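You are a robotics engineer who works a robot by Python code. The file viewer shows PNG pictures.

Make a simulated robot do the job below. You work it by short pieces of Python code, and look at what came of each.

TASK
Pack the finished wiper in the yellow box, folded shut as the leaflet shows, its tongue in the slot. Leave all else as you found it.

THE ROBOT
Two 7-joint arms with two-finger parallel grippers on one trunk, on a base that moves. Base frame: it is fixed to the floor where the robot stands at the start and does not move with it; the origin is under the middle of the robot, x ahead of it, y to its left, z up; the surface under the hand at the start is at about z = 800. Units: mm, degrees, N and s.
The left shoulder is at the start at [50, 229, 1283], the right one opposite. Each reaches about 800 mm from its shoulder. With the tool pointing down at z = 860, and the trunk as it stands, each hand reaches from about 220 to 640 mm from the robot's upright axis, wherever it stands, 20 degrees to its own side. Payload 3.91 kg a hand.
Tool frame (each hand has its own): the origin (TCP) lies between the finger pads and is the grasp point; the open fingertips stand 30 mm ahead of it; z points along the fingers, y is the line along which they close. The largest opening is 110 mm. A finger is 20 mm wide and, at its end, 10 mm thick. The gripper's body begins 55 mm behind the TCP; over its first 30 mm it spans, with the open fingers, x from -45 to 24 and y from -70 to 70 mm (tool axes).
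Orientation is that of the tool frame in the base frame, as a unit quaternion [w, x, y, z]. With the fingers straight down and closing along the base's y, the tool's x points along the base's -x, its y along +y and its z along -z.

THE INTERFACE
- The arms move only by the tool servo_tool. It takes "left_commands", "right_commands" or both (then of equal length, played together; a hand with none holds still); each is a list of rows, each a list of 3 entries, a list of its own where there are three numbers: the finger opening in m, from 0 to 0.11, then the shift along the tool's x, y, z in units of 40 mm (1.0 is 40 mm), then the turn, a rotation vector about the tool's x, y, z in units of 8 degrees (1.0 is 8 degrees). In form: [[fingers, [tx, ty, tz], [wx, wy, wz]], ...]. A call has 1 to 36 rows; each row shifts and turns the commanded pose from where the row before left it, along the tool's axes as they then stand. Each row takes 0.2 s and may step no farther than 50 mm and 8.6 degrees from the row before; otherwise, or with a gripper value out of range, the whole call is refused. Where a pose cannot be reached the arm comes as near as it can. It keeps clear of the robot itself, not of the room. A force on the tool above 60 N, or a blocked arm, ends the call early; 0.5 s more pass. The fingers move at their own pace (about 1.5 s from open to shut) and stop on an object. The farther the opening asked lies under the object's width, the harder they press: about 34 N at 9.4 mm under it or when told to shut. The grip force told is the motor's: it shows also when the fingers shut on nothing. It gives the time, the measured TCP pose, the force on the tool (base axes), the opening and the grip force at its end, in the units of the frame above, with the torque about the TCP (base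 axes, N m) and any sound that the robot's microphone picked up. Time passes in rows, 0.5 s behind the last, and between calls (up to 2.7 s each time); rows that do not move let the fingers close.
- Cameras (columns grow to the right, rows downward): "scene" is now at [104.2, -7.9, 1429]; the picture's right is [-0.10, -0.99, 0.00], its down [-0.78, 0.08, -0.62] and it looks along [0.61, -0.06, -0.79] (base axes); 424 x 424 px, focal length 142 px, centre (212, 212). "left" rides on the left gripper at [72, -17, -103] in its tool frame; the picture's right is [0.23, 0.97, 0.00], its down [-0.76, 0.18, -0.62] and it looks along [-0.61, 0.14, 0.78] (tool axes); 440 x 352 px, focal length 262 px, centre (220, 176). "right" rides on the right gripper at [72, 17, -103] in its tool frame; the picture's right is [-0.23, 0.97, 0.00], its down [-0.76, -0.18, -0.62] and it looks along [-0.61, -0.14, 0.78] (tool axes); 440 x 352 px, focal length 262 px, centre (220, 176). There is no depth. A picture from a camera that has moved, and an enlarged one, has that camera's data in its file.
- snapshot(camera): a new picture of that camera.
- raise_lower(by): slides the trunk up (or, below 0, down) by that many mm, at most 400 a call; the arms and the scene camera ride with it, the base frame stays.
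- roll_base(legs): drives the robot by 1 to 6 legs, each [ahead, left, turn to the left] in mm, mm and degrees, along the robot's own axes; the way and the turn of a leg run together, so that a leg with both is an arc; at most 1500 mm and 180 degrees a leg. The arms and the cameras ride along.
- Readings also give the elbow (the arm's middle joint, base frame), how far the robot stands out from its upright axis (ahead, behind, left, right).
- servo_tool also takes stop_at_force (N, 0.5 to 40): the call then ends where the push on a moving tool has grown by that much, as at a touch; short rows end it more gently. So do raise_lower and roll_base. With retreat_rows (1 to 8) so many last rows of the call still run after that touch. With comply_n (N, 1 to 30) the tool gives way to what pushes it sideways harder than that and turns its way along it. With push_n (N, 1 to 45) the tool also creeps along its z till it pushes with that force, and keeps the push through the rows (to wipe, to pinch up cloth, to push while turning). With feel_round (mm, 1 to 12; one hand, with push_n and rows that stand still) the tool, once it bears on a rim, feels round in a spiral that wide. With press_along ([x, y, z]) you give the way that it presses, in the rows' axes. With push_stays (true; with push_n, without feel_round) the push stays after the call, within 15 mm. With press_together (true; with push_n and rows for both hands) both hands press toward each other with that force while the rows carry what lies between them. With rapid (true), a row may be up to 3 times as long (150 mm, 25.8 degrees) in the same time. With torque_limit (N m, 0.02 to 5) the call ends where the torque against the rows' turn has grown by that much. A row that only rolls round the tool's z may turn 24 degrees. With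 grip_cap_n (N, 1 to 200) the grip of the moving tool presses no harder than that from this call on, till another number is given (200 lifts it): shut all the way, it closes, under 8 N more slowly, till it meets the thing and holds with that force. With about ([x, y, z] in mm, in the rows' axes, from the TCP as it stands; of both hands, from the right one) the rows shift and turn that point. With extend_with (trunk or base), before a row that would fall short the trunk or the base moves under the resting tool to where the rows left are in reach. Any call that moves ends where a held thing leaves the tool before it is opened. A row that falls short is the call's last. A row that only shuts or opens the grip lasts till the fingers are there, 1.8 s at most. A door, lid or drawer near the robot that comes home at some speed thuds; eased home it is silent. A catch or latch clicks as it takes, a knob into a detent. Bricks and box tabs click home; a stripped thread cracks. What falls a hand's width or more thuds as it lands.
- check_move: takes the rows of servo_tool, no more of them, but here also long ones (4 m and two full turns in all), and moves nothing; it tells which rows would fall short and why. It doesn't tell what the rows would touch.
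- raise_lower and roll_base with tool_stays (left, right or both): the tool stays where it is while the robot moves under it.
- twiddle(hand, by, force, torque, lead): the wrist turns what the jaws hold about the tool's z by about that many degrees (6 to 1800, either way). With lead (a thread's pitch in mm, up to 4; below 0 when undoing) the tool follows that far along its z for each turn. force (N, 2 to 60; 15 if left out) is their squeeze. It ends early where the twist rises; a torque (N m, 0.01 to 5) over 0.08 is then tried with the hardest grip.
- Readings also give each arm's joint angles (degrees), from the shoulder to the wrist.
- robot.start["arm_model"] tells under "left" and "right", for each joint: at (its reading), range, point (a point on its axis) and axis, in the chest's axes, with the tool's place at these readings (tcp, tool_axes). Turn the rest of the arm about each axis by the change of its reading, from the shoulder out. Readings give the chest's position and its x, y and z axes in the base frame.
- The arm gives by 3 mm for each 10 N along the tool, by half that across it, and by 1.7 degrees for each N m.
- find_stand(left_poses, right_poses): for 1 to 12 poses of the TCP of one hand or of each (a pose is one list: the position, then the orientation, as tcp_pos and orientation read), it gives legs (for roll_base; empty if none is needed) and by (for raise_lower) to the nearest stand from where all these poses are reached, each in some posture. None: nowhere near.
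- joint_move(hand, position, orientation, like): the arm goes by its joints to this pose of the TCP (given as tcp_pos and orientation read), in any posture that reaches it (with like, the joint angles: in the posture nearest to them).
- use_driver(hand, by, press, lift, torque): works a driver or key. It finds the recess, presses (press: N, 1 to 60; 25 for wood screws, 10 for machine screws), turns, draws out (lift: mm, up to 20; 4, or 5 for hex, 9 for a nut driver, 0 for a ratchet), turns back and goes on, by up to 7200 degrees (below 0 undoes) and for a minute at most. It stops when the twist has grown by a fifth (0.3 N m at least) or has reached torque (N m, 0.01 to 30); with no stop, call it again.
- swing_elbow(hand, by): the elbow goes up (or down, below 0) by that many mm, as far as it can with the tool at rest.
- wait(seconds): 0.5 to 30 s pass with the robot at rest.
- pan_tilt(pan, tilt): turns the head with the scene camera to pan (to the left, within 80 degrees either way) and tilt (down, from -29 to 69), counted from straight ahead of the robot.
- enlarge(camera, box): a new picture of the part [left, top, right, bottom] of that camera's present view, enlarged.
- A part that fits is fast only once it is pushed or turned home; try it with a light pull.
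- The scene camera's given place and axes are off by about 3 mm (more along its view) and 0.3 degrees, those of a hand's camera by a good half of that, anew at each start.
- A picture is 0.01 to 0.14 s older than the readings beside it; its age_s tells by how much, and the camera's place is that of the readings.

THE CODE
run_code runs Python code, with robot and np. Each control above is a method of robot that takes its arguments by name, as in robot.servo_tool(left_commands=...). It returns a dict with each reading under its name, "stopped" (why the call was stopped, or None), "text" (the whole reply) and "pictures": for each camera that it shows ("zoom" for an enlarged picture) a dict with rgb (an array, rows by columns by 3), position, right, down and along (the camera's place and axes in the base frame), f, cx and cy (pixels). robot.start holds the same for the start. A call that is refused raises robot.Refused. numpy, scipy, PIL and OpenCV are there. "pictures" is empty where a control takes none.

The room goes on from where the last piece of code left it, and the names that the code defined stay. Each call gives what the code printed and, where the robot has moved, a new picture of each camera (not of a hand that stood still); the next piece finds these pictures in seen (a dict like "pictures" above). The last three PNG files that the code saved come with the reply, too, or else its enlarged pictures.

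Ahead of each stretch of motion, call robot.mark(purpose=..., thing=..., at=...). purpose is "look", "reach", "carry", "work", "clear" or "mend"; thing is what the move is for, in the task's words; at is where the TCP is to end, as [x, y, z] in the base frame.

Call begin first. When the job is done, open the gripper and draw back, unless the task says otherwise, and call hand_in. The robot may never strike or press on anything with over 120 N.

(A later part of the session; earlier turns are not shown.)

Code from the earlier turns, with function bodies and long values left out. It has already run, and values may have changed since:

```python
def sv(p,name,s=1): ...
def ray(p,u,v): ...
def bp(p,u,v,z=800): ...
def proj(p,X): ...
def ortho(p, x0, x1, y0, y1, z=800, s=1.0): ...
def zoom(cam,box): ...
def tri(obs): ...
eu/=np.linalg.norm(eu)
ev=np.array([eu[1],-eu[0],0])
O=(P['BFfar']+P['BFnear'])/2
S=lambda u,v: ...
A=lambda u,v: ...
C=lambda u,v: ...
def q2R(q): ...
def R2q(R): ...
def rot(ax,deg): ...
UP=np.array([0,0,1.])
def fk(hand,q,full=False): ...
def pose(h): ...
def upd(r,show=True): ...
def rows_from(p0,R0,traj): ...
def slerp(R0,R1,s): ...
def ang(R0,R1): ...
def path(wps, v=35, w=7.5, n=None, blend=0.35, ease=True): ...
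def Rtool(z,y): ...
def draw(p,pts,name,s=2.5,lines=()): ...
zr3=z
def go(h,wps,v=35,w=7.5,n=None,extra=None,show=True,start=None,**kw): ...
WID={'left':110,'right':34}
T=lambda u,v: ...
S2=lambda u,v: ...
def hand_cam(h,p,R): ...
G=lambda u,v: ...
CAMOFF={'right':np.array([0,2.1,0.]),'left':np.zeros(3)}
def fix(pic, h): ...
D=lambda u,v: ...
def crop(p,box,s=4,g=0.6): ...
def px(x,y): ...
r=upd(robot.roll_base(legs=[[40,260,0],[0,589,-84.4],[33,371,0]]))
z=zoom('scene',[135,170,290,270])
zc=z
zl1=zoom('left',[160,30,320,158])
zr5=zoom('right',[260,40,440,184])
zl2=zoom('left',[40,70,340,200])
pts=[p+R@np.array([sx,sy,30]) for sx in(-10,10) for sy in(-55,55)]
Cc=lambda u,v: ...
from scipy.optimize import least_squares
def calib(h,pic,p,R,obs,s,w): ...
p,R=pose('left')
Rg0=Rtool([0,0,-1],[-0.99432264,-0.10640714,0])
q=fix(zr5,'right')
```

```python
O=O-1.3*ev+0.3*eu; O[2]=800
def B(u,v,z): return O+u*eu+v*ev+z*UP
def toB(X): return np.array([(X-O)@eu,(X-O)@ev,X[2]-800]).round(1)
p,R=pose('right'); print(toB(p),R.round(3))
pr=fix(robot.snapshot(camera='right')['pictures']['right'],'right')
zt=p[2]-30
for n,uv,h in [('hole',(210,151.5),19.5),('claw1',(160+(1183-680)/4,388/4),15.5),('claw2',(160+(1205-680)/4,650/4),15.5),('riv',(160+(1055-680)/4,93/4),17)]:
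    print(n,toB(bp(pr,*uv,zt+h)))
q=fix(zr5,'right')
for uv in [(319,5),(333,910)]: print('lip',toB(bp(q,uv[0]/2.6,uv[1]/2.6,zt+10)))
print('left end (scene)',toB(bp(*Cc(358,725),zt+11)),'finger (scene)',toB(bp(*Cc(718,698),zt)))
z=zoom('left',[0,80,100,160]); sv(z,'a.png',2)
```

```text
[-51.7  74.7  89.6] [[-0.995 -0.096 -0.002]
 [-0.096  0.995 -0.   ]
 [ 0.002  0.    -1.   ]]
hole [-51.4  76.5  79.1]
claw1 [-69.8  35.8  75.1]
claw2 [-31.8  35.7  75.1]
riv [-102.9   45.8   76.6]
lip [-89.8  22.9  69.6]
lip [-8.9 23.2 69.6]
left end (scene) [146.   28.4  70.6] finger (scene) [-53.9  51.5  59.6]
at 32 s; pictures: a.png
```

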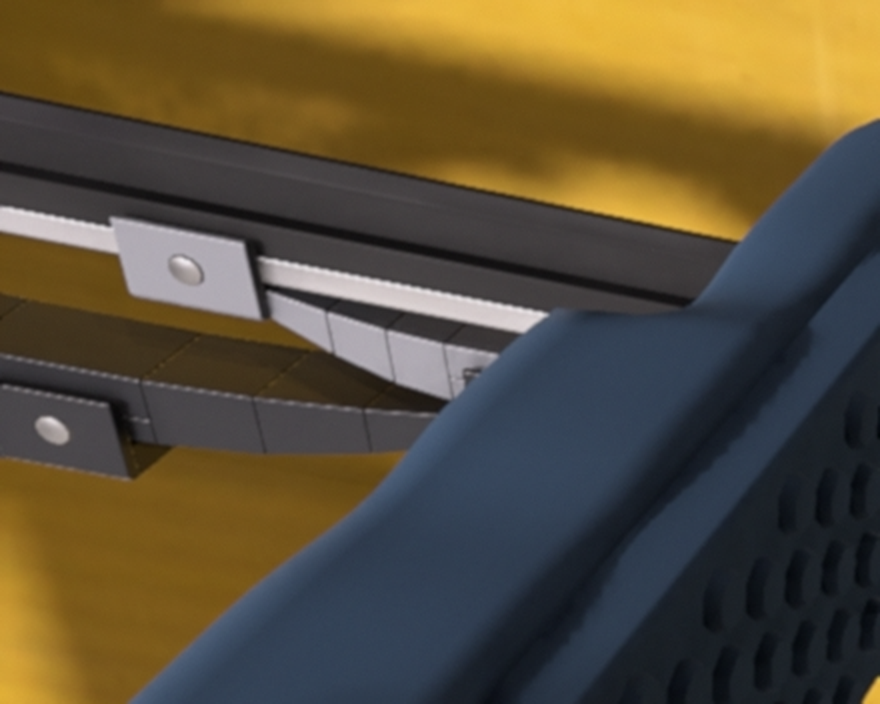

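```python
def pad(tr,n): return tr+[tr[-1]]*(n-len(tr))
def go2(L,Rr,v=30,w=7.5,vl=None,vr=None,show=True,check=False,extraL=None,extraR=None,**kw):
    pl,Rl=pose('left'); pr_,Rr_=pose('right')
    wl_=[(pl,Rl,WID['left'])]+list(L); wr_=[(pr_,Rr_,WID['right'])]+list(Rr)
    n=max(len(path(wl_,v=vl or v,w=w)),len(path(wr_,v=vr or v,w=w)))
    tl=path(wl_,v=vl or v,w=w,n=n)+(extraL or []); tr=path(wr_,v=vr or v,w=w,n=n)+(extraR or [])
    n=max(len(tl),len(tr)); tl=pad(tl,n); tr=pad(tr,n)
    a=dict(left_commands=rows_from(pl,Rl,tl),right_commands=rows_from(pr_,Rr_,tr))
    if check: print(n,robot.check_move(**a)['text']); return
    WID['left']=tl[-1][2]; WID['right']=tr[-1][2]
    return upd(robot.servo_tool(**a,**kw),show)
RR=Rtool(-UP,-ev); RL=Rtool(-UP,ev)
robot.mark(purpose="carry",thing="wiper",at=[float(x) for x in B(-0.8,60.5,31.5)])
r=go2([(B(258,39.6,75),RL,98),(B(258,39.6,45),RL,98)],[(B(-0.8,60.5,55),RR,0),(B(-0.8,60.5,36),RR,0,0.6)],vr=14)
print(toB(pose('left')[0]),toB(pose('right')[0]))
z=zoom('scene',[135,190,290,270]); sv(z,'c.png',3); zc=z
```

```text
t 35.3 stopped: None
  left [1075.1, 240.0, 843.9] F [-0.6, 0.2, -0.8] M [-0.02, -0.02, -0.03] w 97.9 g 0.0 q [48.4, 46.2, -76.5, 87.8, 61.9, -71.9, -47.2]
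  right [818.2, 193.3, 835.7] F [-0.7, -0.3, -1.0] M [-0.07, -0.01, -0.02] w 21.8 g 33.5 q [38.6, -0.7, -54.0, 63.4, 29.8, -89.2, -43.3]
  | left joints allow a turn about the tool's z of: [130.0, -270.0]
  | right joints allow a turn about the tool's z of: [130.0, -140.0]
[258.7  38.7  43.9] [-1.5 60.1 35.7]
at 35 s; pictures: scene, right, left, c.png
```

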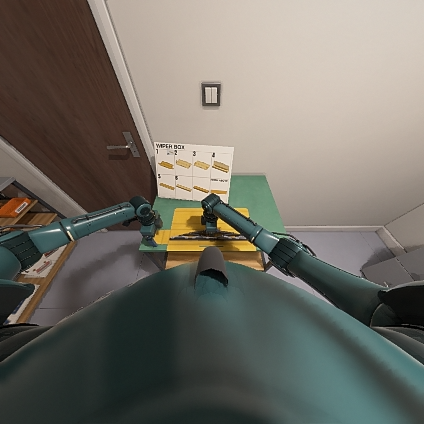

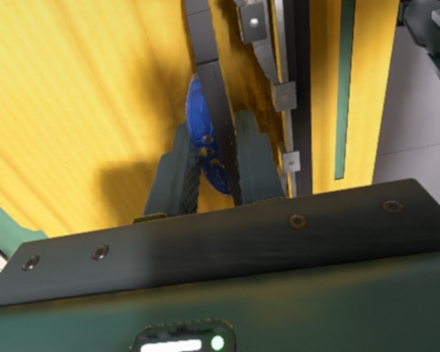

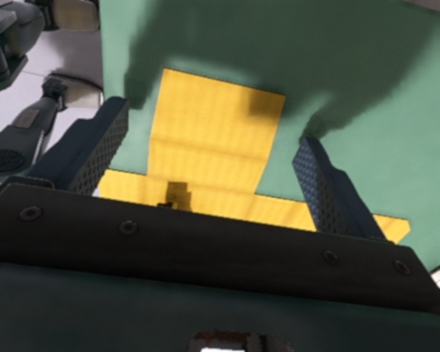

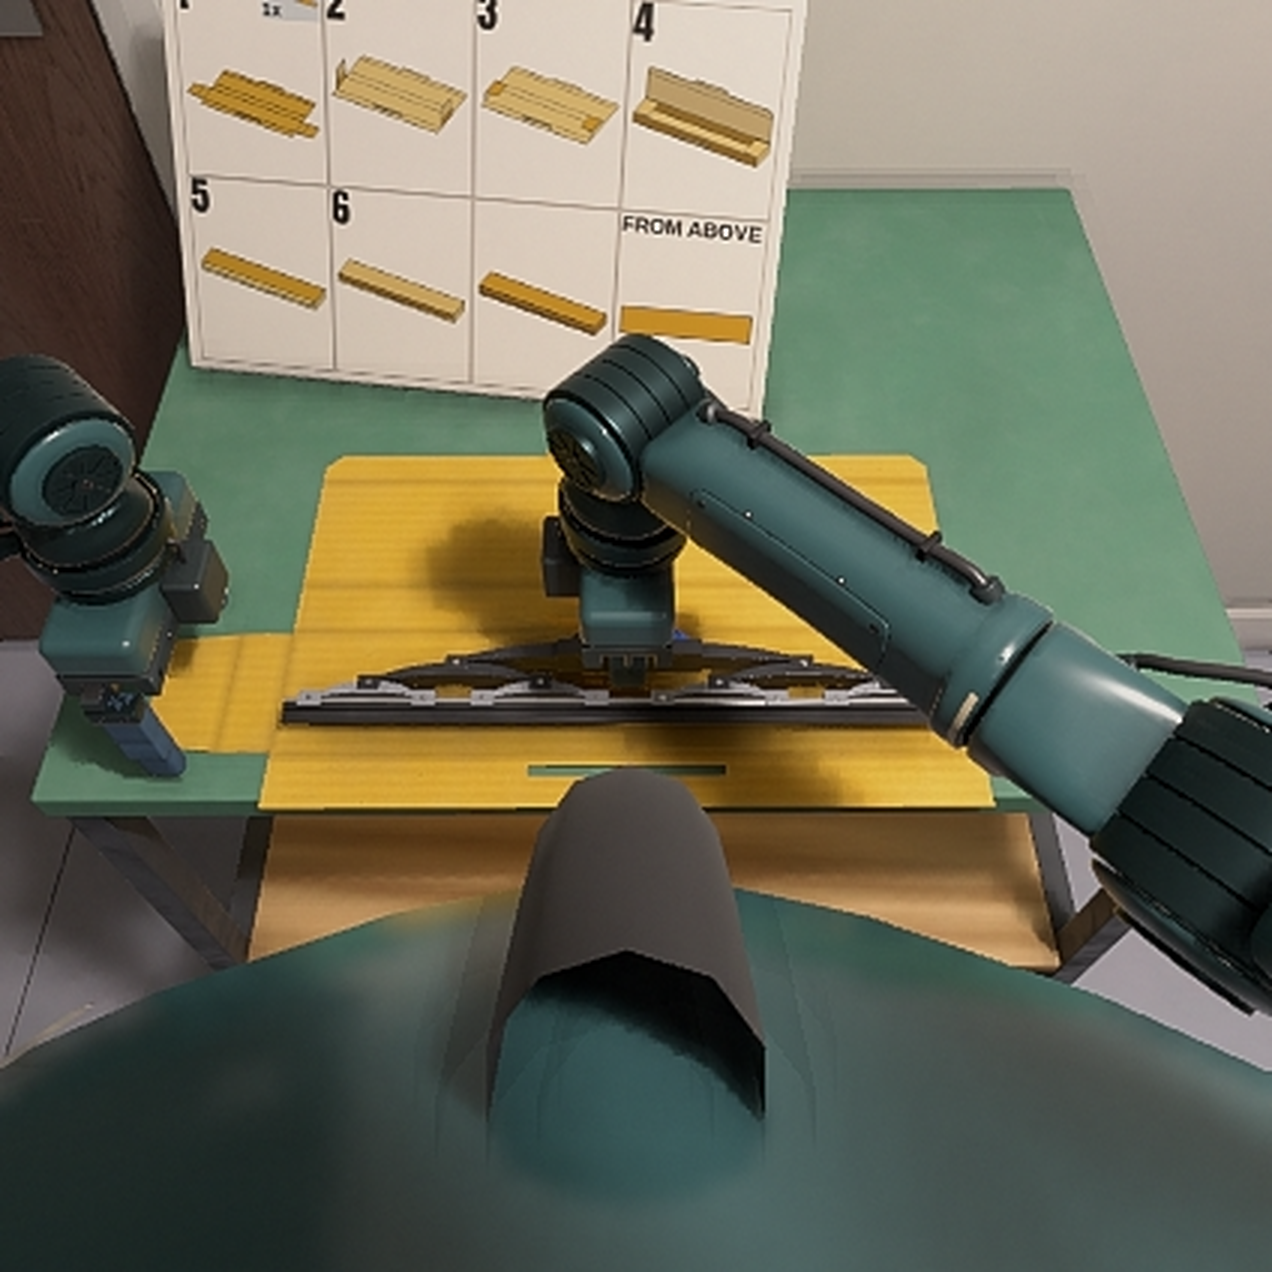

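```python
Z=[0,0,0]
r=upd(robot.servo_tool(right_commands=[[0,[0,0,1.5/40],Z]]*2+[[0,Z,Z]]*5,push_n=9,push_stays=True))
print(toB(pose('right')[0]))
zl=fix(zoom('left',[110,50,330,226]),'left'); 
EF=[B(208,0,1.5),B(239,0,1.5),B(284.3,5.2,1.5),B(284.3,74,1.5),B(239,79.3,1.5),B(208,79.3,1.5)]
draw(zl,EF,'a.png',2.6)
print(pose('left')[1].round(4))
```

```text
t 36.9 stopped: None
  left [1073.5, 239.8, 844.6] F [-0.7, 0.3, 0.6] M [0.0, 0.02, 0.01] w 97.9 g 0.1 q [48.4, 46.3, -76.4, 87.9, 61.9, -72.0, -47.1]
  right [817.9, 194.0, 831.4] F [-3.1, 0.4, 8.6] M [0.1, 0.03, 0.04] w 21.8 g 34.3 q [38.6, -1.0, -54.1, 62.1, 29.6, -88.2, -43.7]
  | right joints allow a turn about the tool's z of: [130.0, -140.0]
[-1.7 59.4 31.4]
[[ 9.95e-01  9.98e-02  2.00e-03]
 [ 9.98e-02 -9.95e-01  1.00e-04]
 [ 2.00e-03  1.00e-04 -1.00e+00]]
at 37 s; pictures: scene, right, a.png
```

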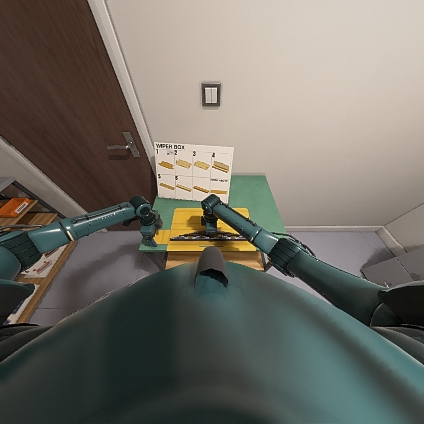

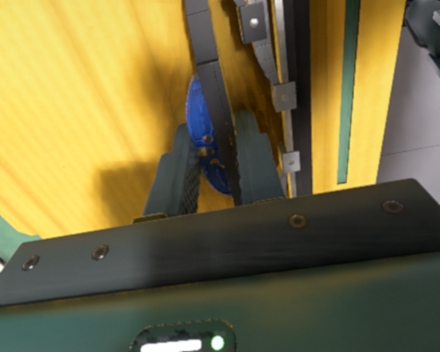

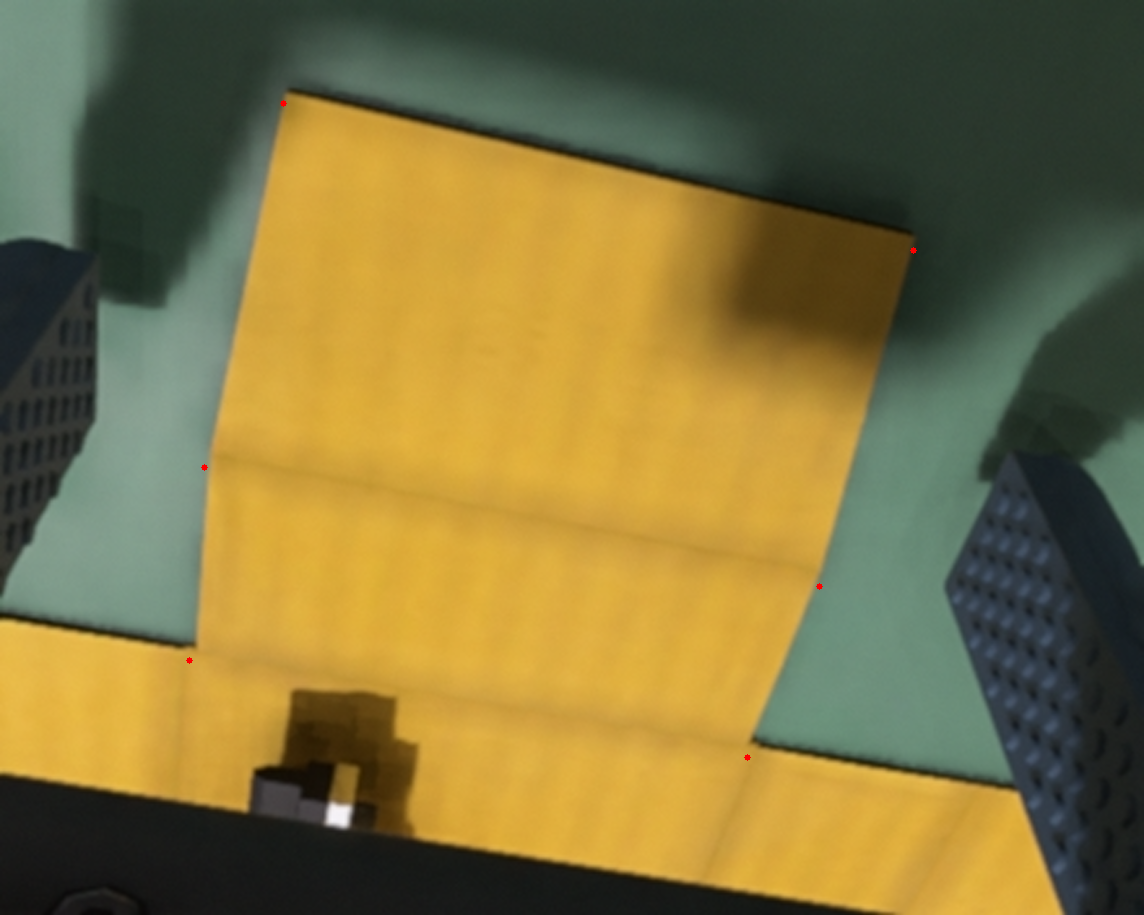

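```python
robot.mark(purpose="reach",thing="left end flap of the box",at=[float(x) for x in B(270,39.8,30)])
p,R=pose('left')
tr=path([(p,R,98),(B(270,39.8,33),RL,88)],v=8)
tr+=[(B(270,39.8,33-1.0*k),RL,88) for k in range(1,7)]
r=upd(robot.servo_tool(left_commands=rows_from(p,R,tr),stop_at_force=3.5))
print(toB(pose('left')[0]),pose('left')[1][2].round(4))
WID['left']=88
```

```text
t 39.6 stopped: stopped in row 11 (left hand): the force on the tool changed by as much as was asked; the commanded pose now lies on the row's line, as far along as the tool got
  left [1088.5, 240.0, 830.3] F [-0.6, 0.4, -0.4] M [0.04, -0.01, 0.0] w 88.5 g 0.1 q [47.3, 46.3, -76.4, 84.8, 62.2, -69.9, -49.7]
  right [818.0, 193.9, 831.4] F [-3.0, 2.0, 8.6] M [0.09, 0.05, 0.0] w 21.8 g 34.5 q [38.6, -1.1, -54.1, 62.0, 29.6, -88.2, -43.7]
  | left joints allow a turn about the tool's z of: [120.0, -270.0]
  | stopped in row 11 (left hand): the force on the tool changed by as much as was asked; the commanded pose now lies on the row's line, as far along as the tool got
[272.1  40.   30.3] [ 2.e-03  1.e-04 -1.e+00]
at 40 s; pictures: scene, left
```

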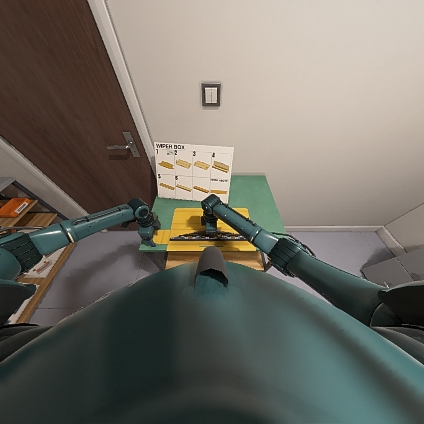

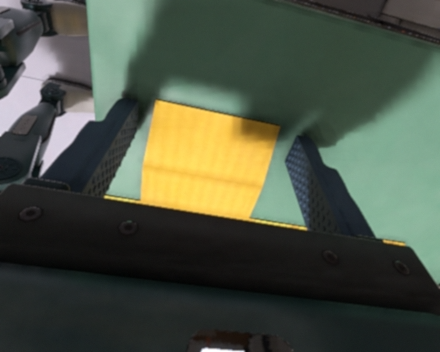

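```python
r=upd(robot.servo_tool(left_commands=[[0.088,Z,Z]]*2+[[0.060,Z,Z]]*4,push_n=2.5,grip_cap_n=10))
WID['left']=60
print(toB(pose('left')[0]))
zl=fix(zoom('left',[100,70,340,240]),'left'); sv(zl,'a.png',2.6)
```

```text
t 42.3 stopped: None
  left [1086.9, 240.3, 829.5] F [-0.6, 1.1, 1.3] M [0.04, 0.02, -0.02] w 73.1 g 8.1 q [47.3, 46.2, -76.4, 84.9, 62.0, -69.9, -49.9]
  right [818.0, 193.7, 831.4] F [-1.1, -1.3, 9.0] M [0.04, 0.03, -0.02] w 21.8 g 34.3 q [38.5, -1.0, -54.1, 62.2, 29.6, -88.0, -43.7]
  | left joints allow a turn about the tool's z of: [120.0, -270.0]
[270.5  39.5  29.5]
at 42 s; pictures: scene, left, a.png
```

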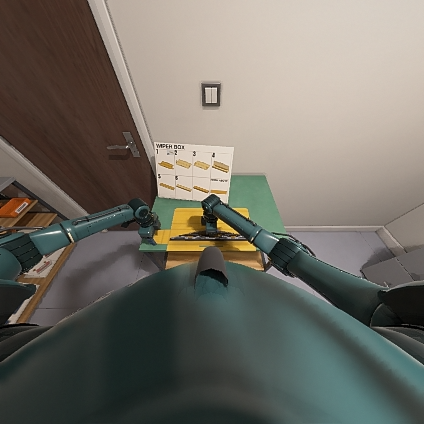

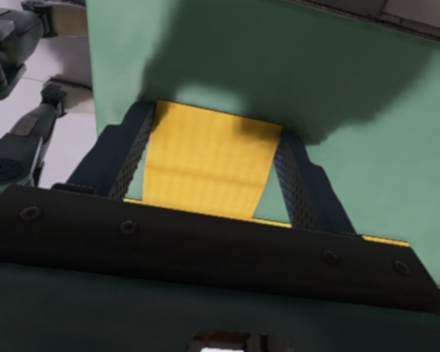

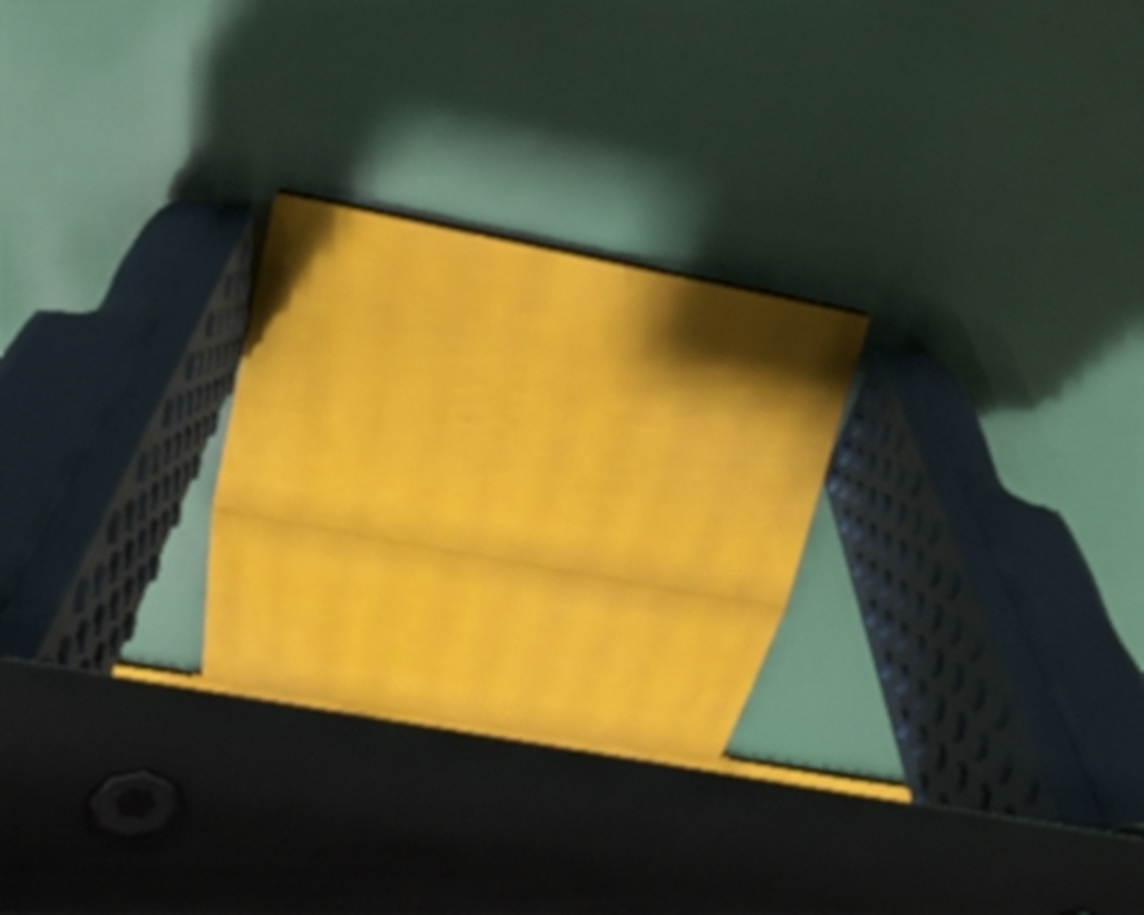

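```python
def arc(p,R,c,ax,a0,a1,n,w,k=1.0):
    out=[]
    for a in np.linspace(a0,a1,n+1)[1:]:
        out.append((c+rot(ax,a)@(p-c),rot(ax,a*k)@R,w))
    return out
robot.mark(purpose="work",thing="left end wall of the box",at=[float(x) for x in B(250,40,55)])
pL0,RL0=pose('left'); cL=B(208.5,39.6,0.8)
tr=arc(pL0,RL0,cL,ev,0,26,10,60); tr+=[tr[-1]]*2
r=upd(robot.servo_tool(left_commands=rows_from(pL0,RL0,tr)))
print(toB(pose('left')[0]),toB(tr[-1][0]))
zl=fix(zoom('left',[100,70,340,240]),'left'); sv(zl,'a.png',2.2)
z=zoom('scene',[130,190,220,260]); sv(z,'c.png',2.5)
```

```text
t 43.8 stopped: stopped in row 6 (left hand): the held thing left the tool; the commanded pose is now the measured one
  left [1081.5, 239.1, 839.1] F [-0.3, 0.4, 0.2] M [0.02, -0.01, 0.02] w 62.4 g 0.1 q [50.0, 42.8, -79.4, 86.5, 54.6, -78.4, -42.7]
  right [818.1, 193.6, 831.4] F [-0.7, -0.2, 7.2] M [0.06, 0.02, -0.04] w 21.8 g 34.3 q [38.5, -1.0, -54.1, 62.2, 29.6, -88.1, -43.7]
  | left joints allow a turn about the tool's z of: [130.0, -270.0]
  | stopped in row 6 (left hand): the held thing left the tool; the commanded pose is now the measured one
[265.   40.2  39.1] [251.6  39.5  53.8]
at 44 s; pictures: scene, left, a.png, c.png
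```

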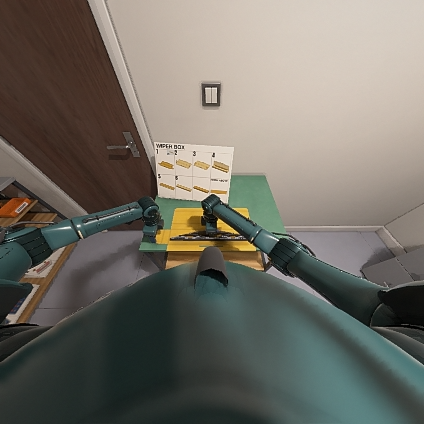

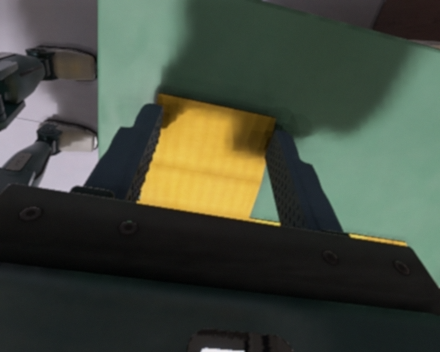

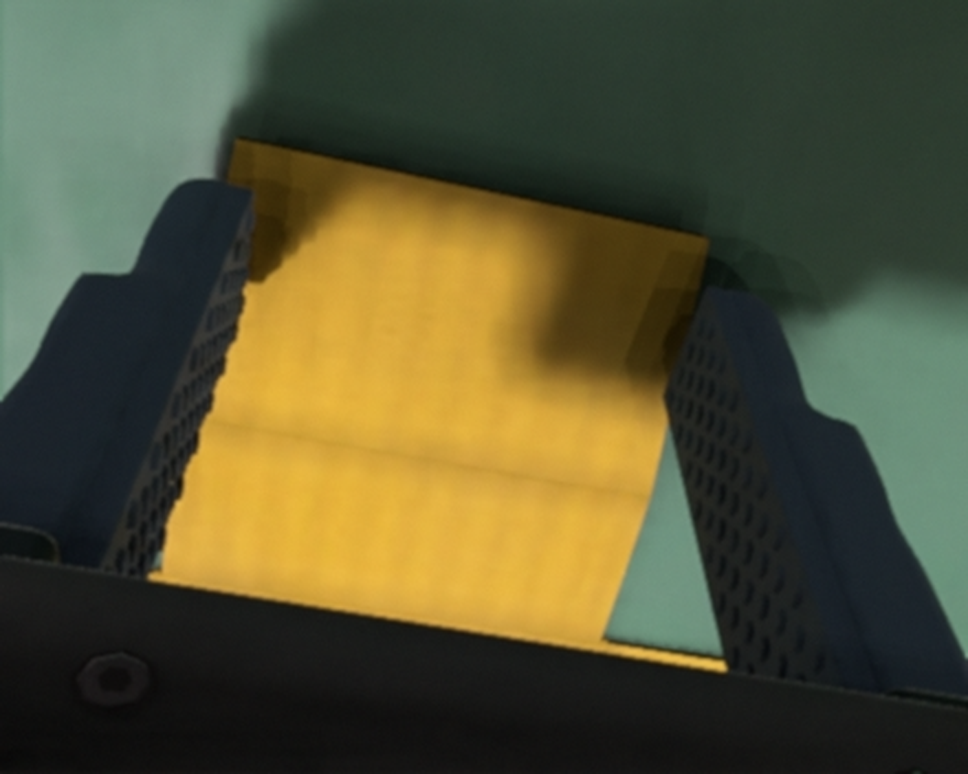

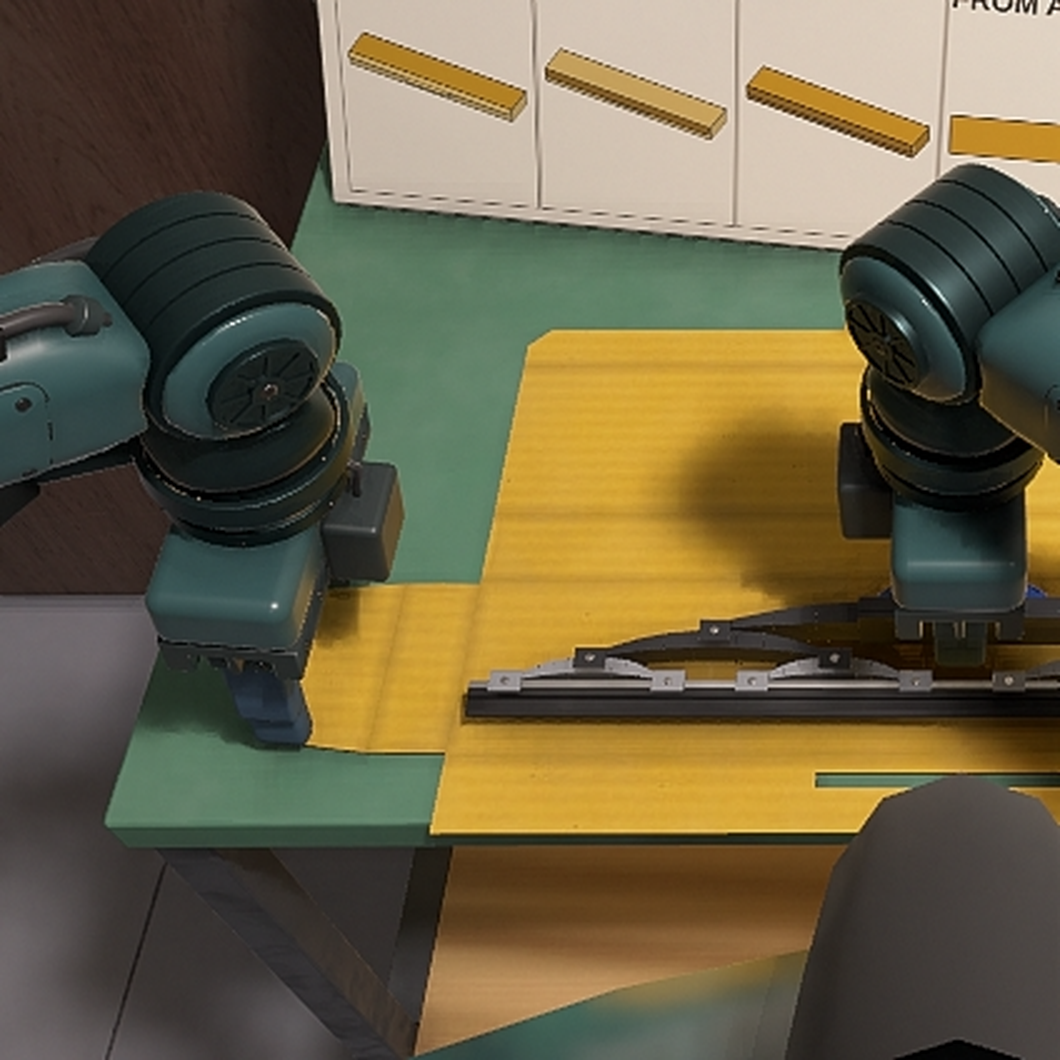

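```python
for n,uv in {'Df':(236,139),'Db':(709,239),'Eb':(652,497),'BK':(603,638)}.items():
    print(n,[toB(bp(zl,uv[0]/2.2,uv[1]/2.2,800+h)) for h in (1.5,4,7)])
z1=fix(zoom('left',[140,80,300,208]),'left'); sv(z1,'a.png',2.6)
z=zoom('scene',[135,215,205,260]); sv(z,'c.png',2.8)
```

```text
Df [array([285.5,   6.3,   1.5]), array([286.1,   6.6,   4. ]), array([286.8,   7. ,   7. ])]
Db [array([285.9,  75.7,   1.5]), array([286.5,  74.9,   4. ]), array([287.2,  74. ,   7. ])]
Eb [array([241.6,  80.5,   1.5]), array([242.9,  79.7,   4. ]), array([244.5,  78.6,   7. ])]
BK [array([211.3,  80.6,   1.5]), array([213.1,  79.7,   4. ]), array([215.3,  78.7,   7. ])]
at 44 s; pictures: a.png, c.png
```

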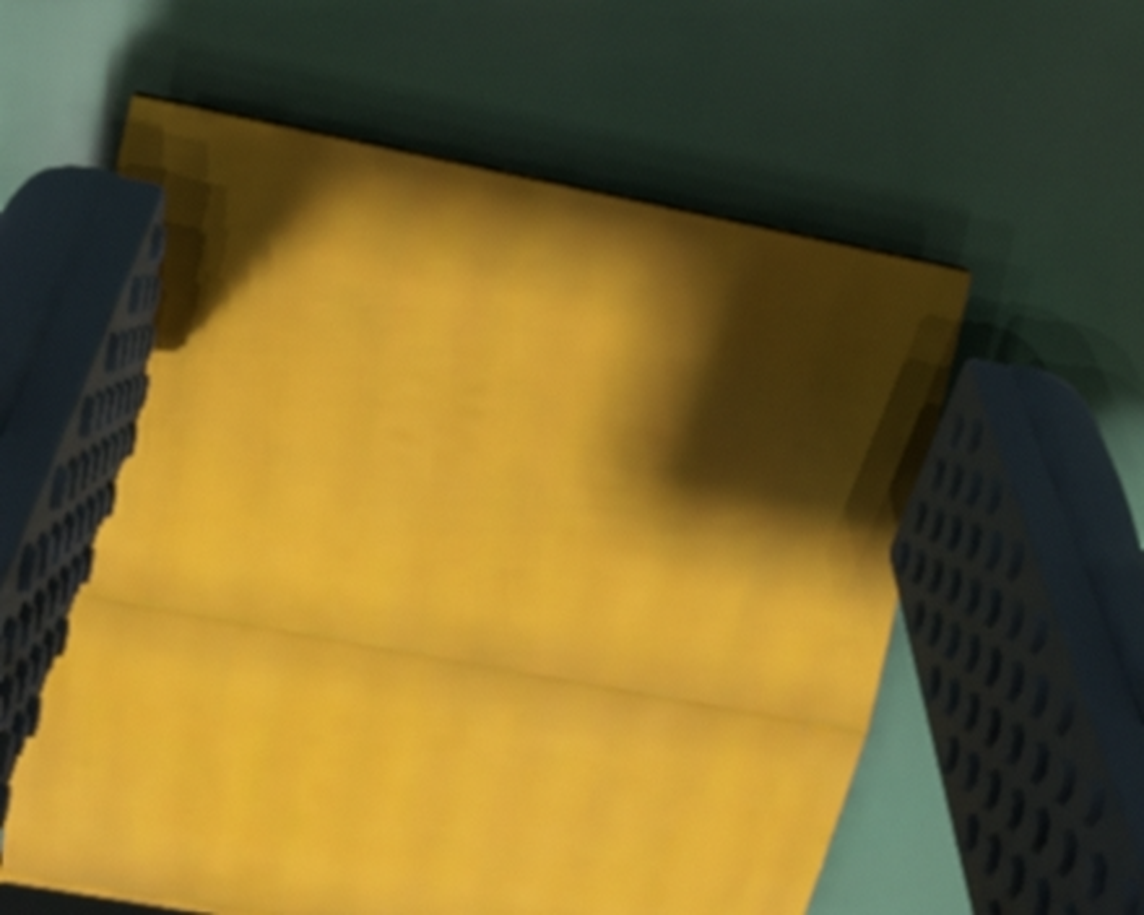

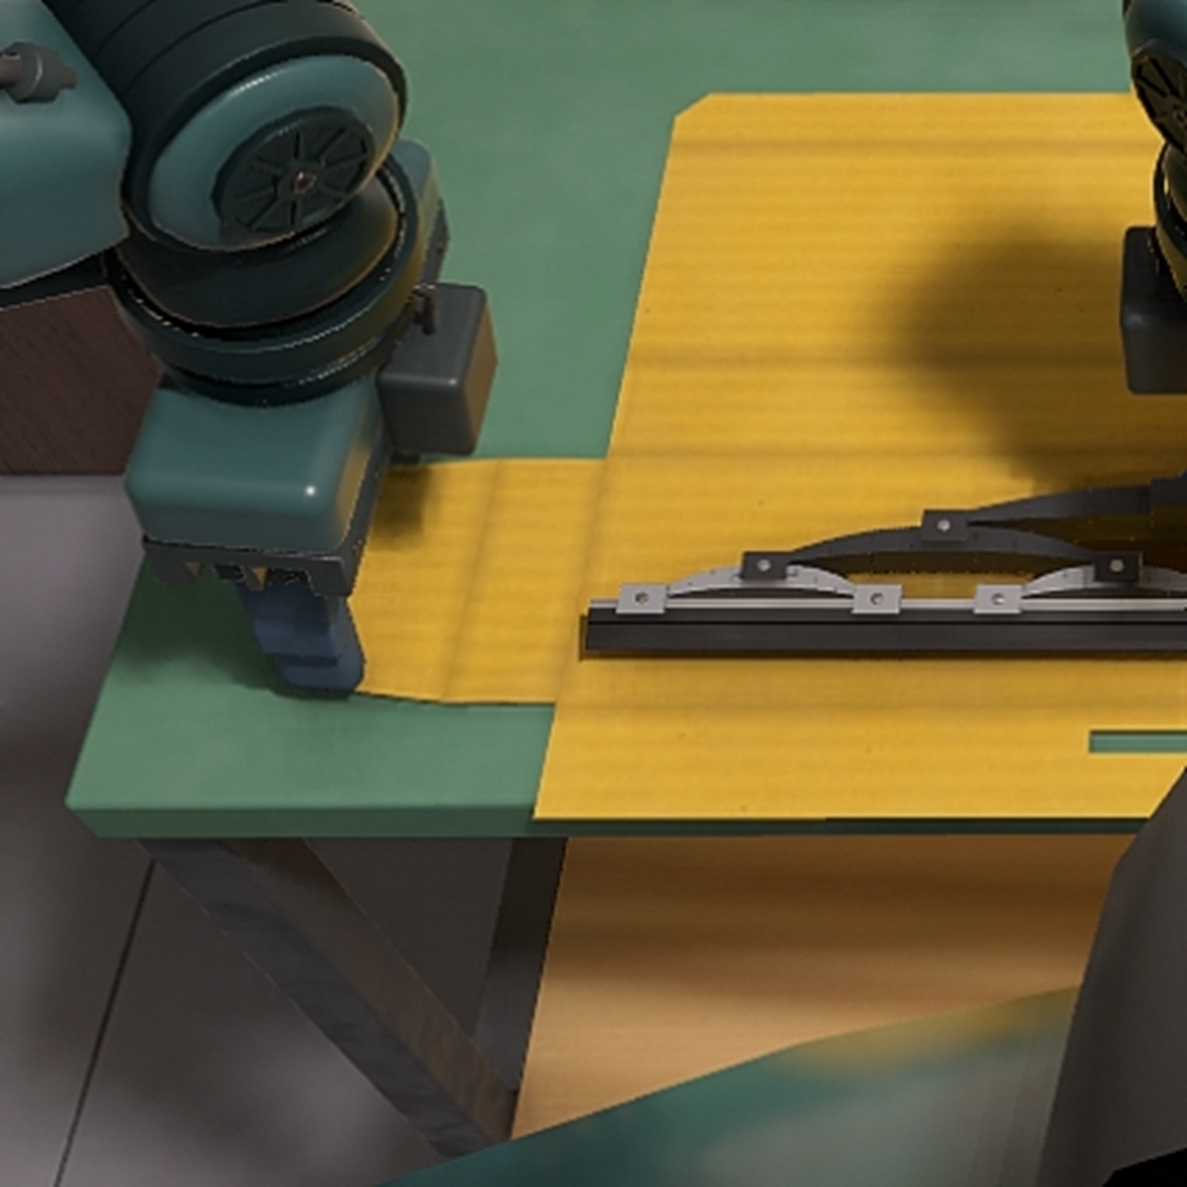

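```python
robot.mark(purpose="mend",thing="left end flap of the box",at=[float(x) for x in B(280,40,30)])
p,R=pose('left')
R2=rot(ev,1.5)@RL
tr=[(p,R,84)]+path([(p,R,84),(B(279,40,36),R2,84),(B(279,40,32.5),R2,84)],v=8)
tr+=[(B(279,40,32.5-1.0*k),R2,84) for k in range(1,7)]
r=upd(robot.servo_tool(left_commands=rows_from(p,R,tr),stop_at_force=3.5,grip_cap_n=200))
print(toB(pose('left')[0]))
z1=fix(zoom('left',[110,80,330,230]),'left'); sv(z1,'a.png',2.4)
r=upd(robot.servo_tool(left_commands=[[0.084,Z,Z]]*2+[[0.067,Z,Z]]*3,push_n=2.5))
WID['left']=67
print(toB(pose('left')[0]))
z1=fix(zoom('left',[110,80,330,230]),'left'); sv(z1,'b.png',2.4)
```

```text
t 46.9 stopped: stopped in row 12 (left hand): the force on the tool changed by as much as was asked; the commanded pose now lies on the row's line, as far along as the tool got
  left [1095.4, 240.8, 830.7] F [0.1, 0.8, -0.5] M [0.0, -0.03, 0.02] w 84.7 g 0.1 q [47.2, 46.5, -76.2, 84.6, 61.2, -70.9, -49.7]
  right [818.1, 193.6, 831.4] F [0.5, 0.0, 6.6] M [0.07, 0.02, 0.02] w 21.8 g 34.1 q [38.5, -1.0, -54.1, 62.2, 29.6, -88.1, -43.7]
  | left joints allow a turn about the tool's z of: [120.0, -270.0]
  | stopped in row 12 (left hand): the force on the tool changed by as much as was asked; the commanded pose now lies on the row's line, as far along as the tool got
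[279.   39.9  30.7]
t 48.2 stopped: None
  left [1095.5, 240.4, 830.5] F [0.5, -0.6, 1.7] M [0.0, 0.0, 0.02] w 70.9 g 12.1 q [47.2, 46.5, -76.1, 84.5, 61.1, -70.7, -49.7]
  right [818.2, 192.9, 831.4] F [0.1, -1.1, 6.5] M [-0.01, 0.02, -0.05] w 21.8 g 34.0 q [38.5, -1.0, -54.0, 62.2, 29.6, -88.1, -43.7]
  | left joints allow a turn about the tool's z of: [120.0, -270.0]
[279.1  40.3  30.5]
at 48 s; pictures: scene, left, a.png, b.png
```

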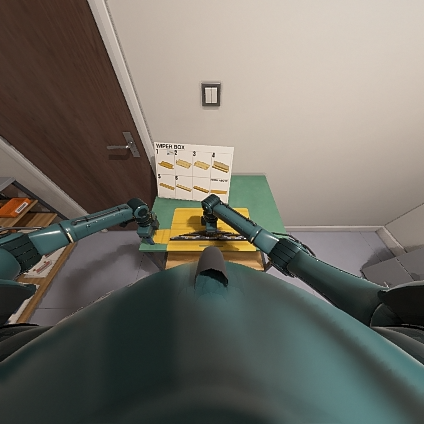

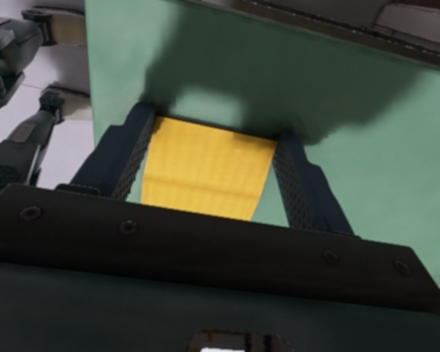

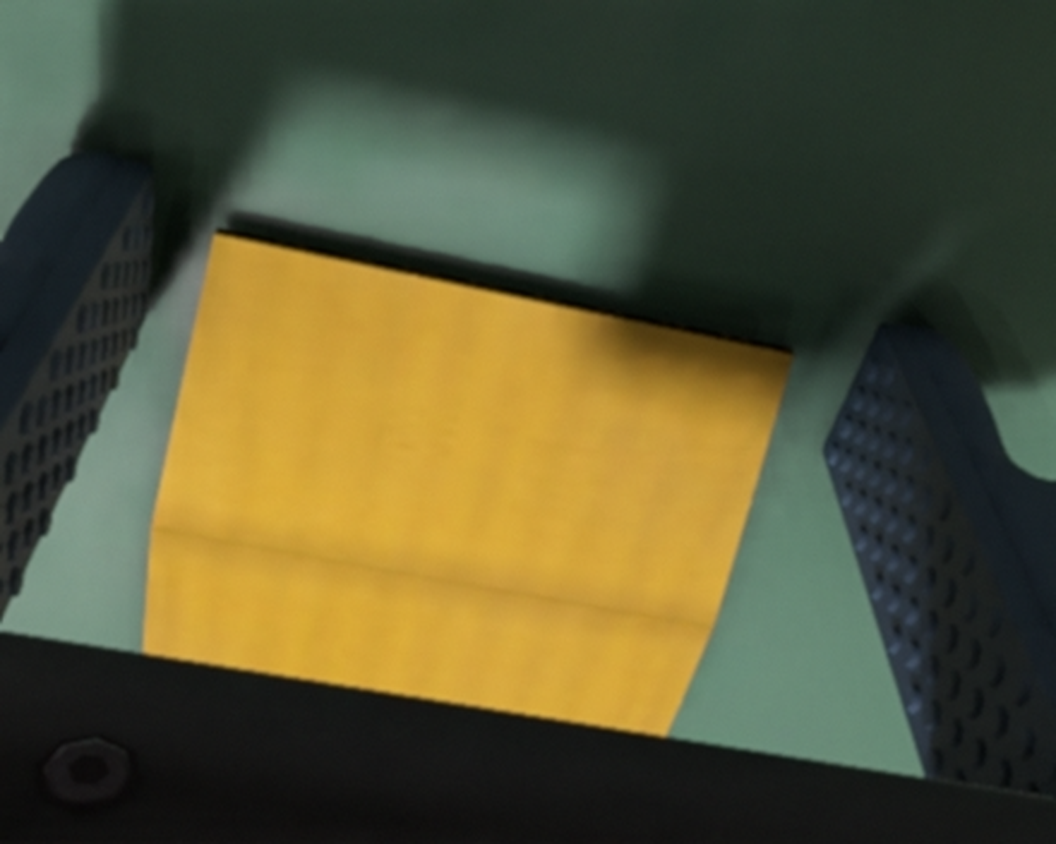

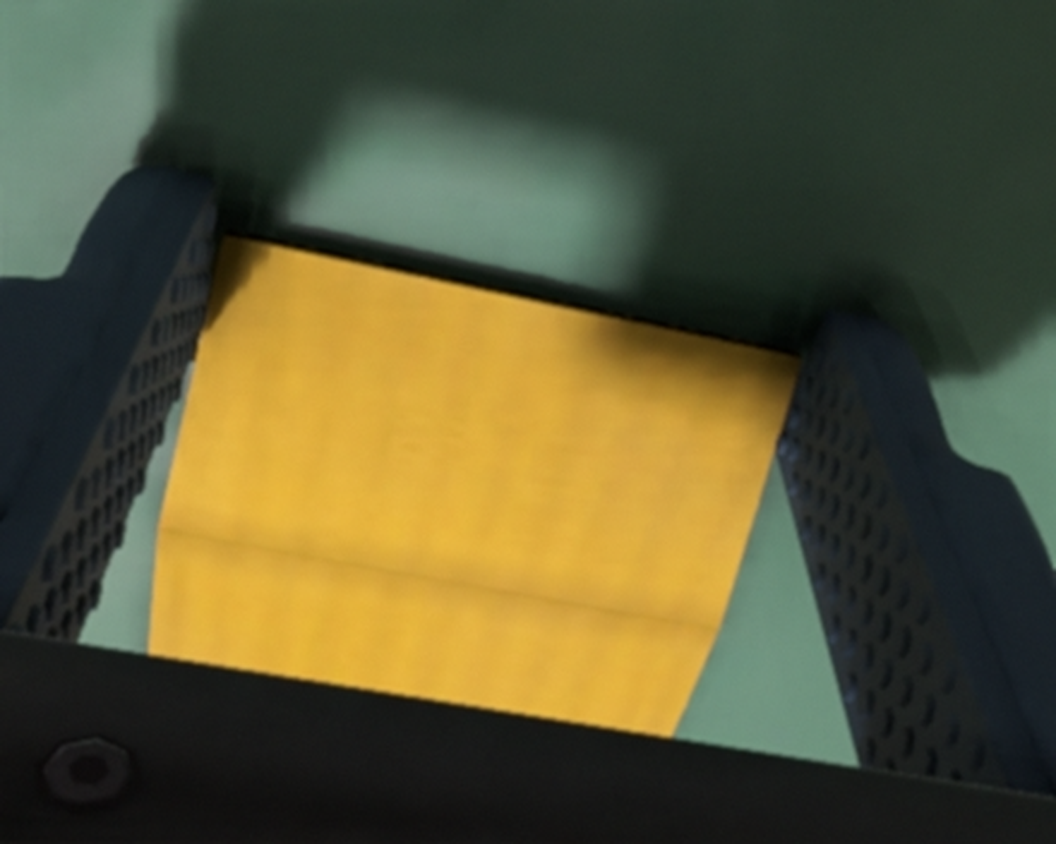

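```python
robot.mark(purpose="work",thing="left end wall of the box",at=[float(x) for x in B(258,40,58)])
pL0,RL0=pose('left'); cL=B(209.3,39.6,0.8)
tr=arc(pL0,RL0,cL,ev,0,12,7,67)+arc(pL0,RL0,cL,ev,12,26,5,67); tr+=[tr[-1]]*3
r=upd(robot.servo_tool(left_commands=rows_from(pL0,RL0,tr)))
print(toB(pose('left')[0]),toB(tr[-1][0]))
z1=fix(zoom('left',[110,80,330,230]),'left'); sv(z1,'a.png',2.4)
z=zoom('scene',[130,190,220,260]); sv(z,'c.png',2.5)
```

```text
t 51.5 stopped: None
  left [1074.9, 237.6, 858.4] F [2.9, 0.8, 0.3] M [0.11, -0.07, -0.01] w 70.9 g 11.9 q [53.5, 35.1, -84.8, 85.3, 44.8, -94.8, -34.3]
  right [818.3, 192.9, 831.4] F [-0.3, -1.3, 6.8] M [0.02, 0.02, -0.04] w 21.8 g 33.6 q [38.5, -1.0, -54.0, 62.2, 29.6, -88.1, -43.7]
  | left joints allow a turn about the tool's z of: [150.0, -260.0]
[258.3  41.   58.4] [259.   40.3  58.1]
at 51 s; pictures: scene, left, a.png, c.png
```

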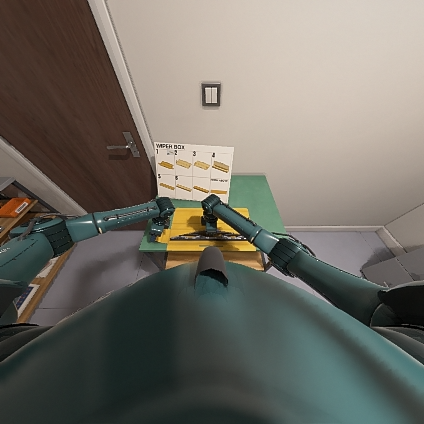

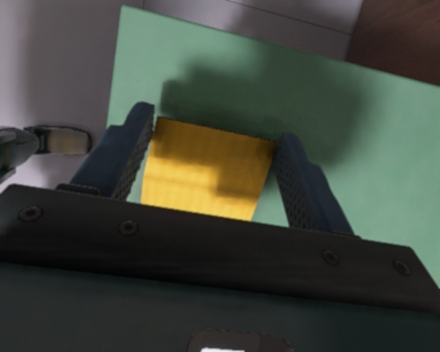

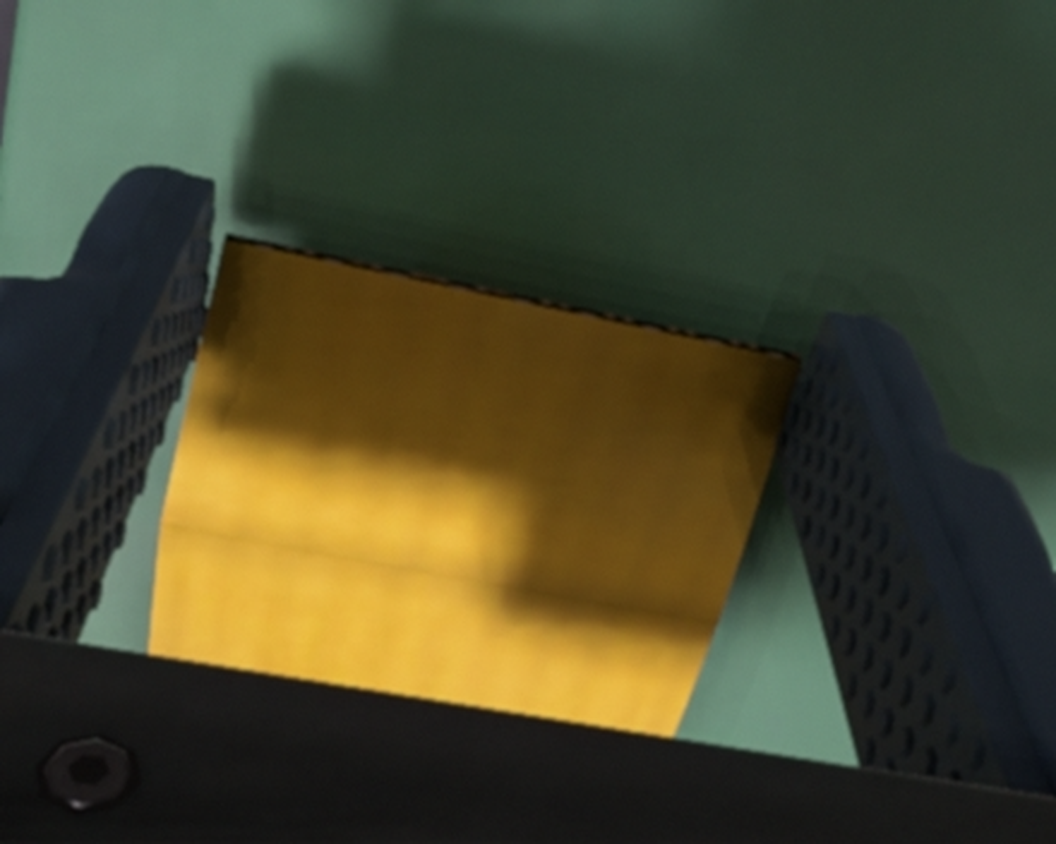

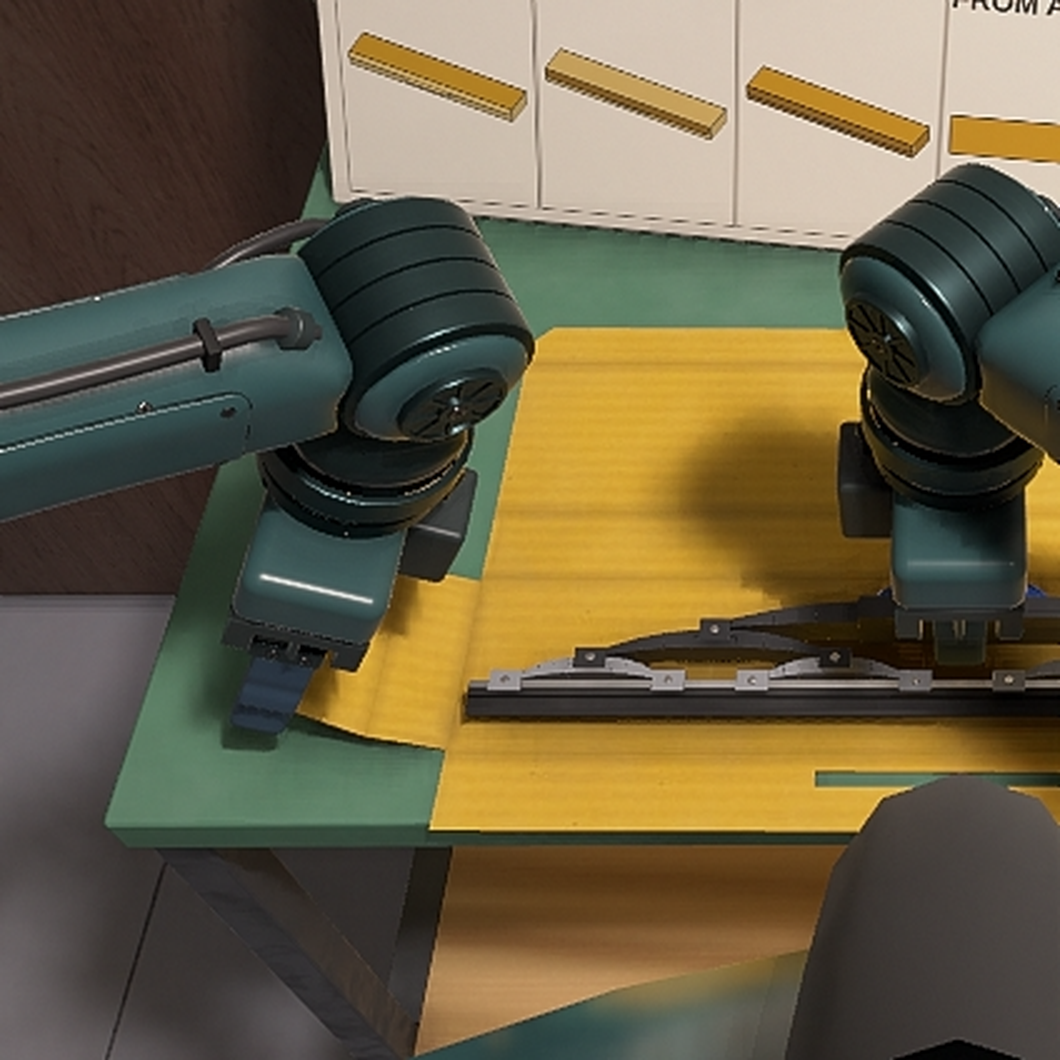

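```python
def tipw(tip,R,w,*a): return (np.array(tip)-30*R[:,2],R,w)+tuple(a)
def tipof(h):
    p,R=pose(h); return p+30*R[:,2]
p,R=pose('left'); t0=tipof('left')
R3=rot(ev,-48)@RL; t1=B(259.5,40,21)
wps=[tipw(t0+(t1-t0)*s,slerp(R,R3,s),86) for s in np.linspace(0,1,7)]
tr=[(p,R,86)]+path(wps,w=7.5)
robot.mark(purpose="reach",thing="left end flap of the box",at=[float(x) for x in tr[-1][0]])
rows=rows_from(p,R,tr); print(robot.check_move(left_commands=rows)['text'])
r=upd(robot.servo_tool(left_commands=rows)); WID['left']=86
print(toB(tipof('left')))
z1=fix(zoom('left',[110,60,330,230]),'left'); sv(z1,'a.png',2.4)
zs=zoom('scene',[135,205,205,260]); sv(zs,'c.png',2.8)
```

```text
every row is in reach
t 55.2 stopped: None
  left [1098.2, 240.9, 840.2] F [0.4, 0.6, -0.3] M [0.0, 0.02, -0.01] w 85.7 g 0.1 q [32.4, 47.6, -53.7, 61.5, 115.9, -67.5, -105.0]
  right [818.3, 192.9, 831.4] F [-0.7, -0.7, 7.5] M [0.02, 0.05, -0.02] w 21.8 g 34.1 q [38.6, -1.0, -54.1, 62.0, 29.6, -88.0, -43.8]
  | left joints allow a turn about the tool's z of: [70.0, -290.0]
[259.4  40.   20.3]
at 55 s; pictures: scene, left, a.png, c.png
```

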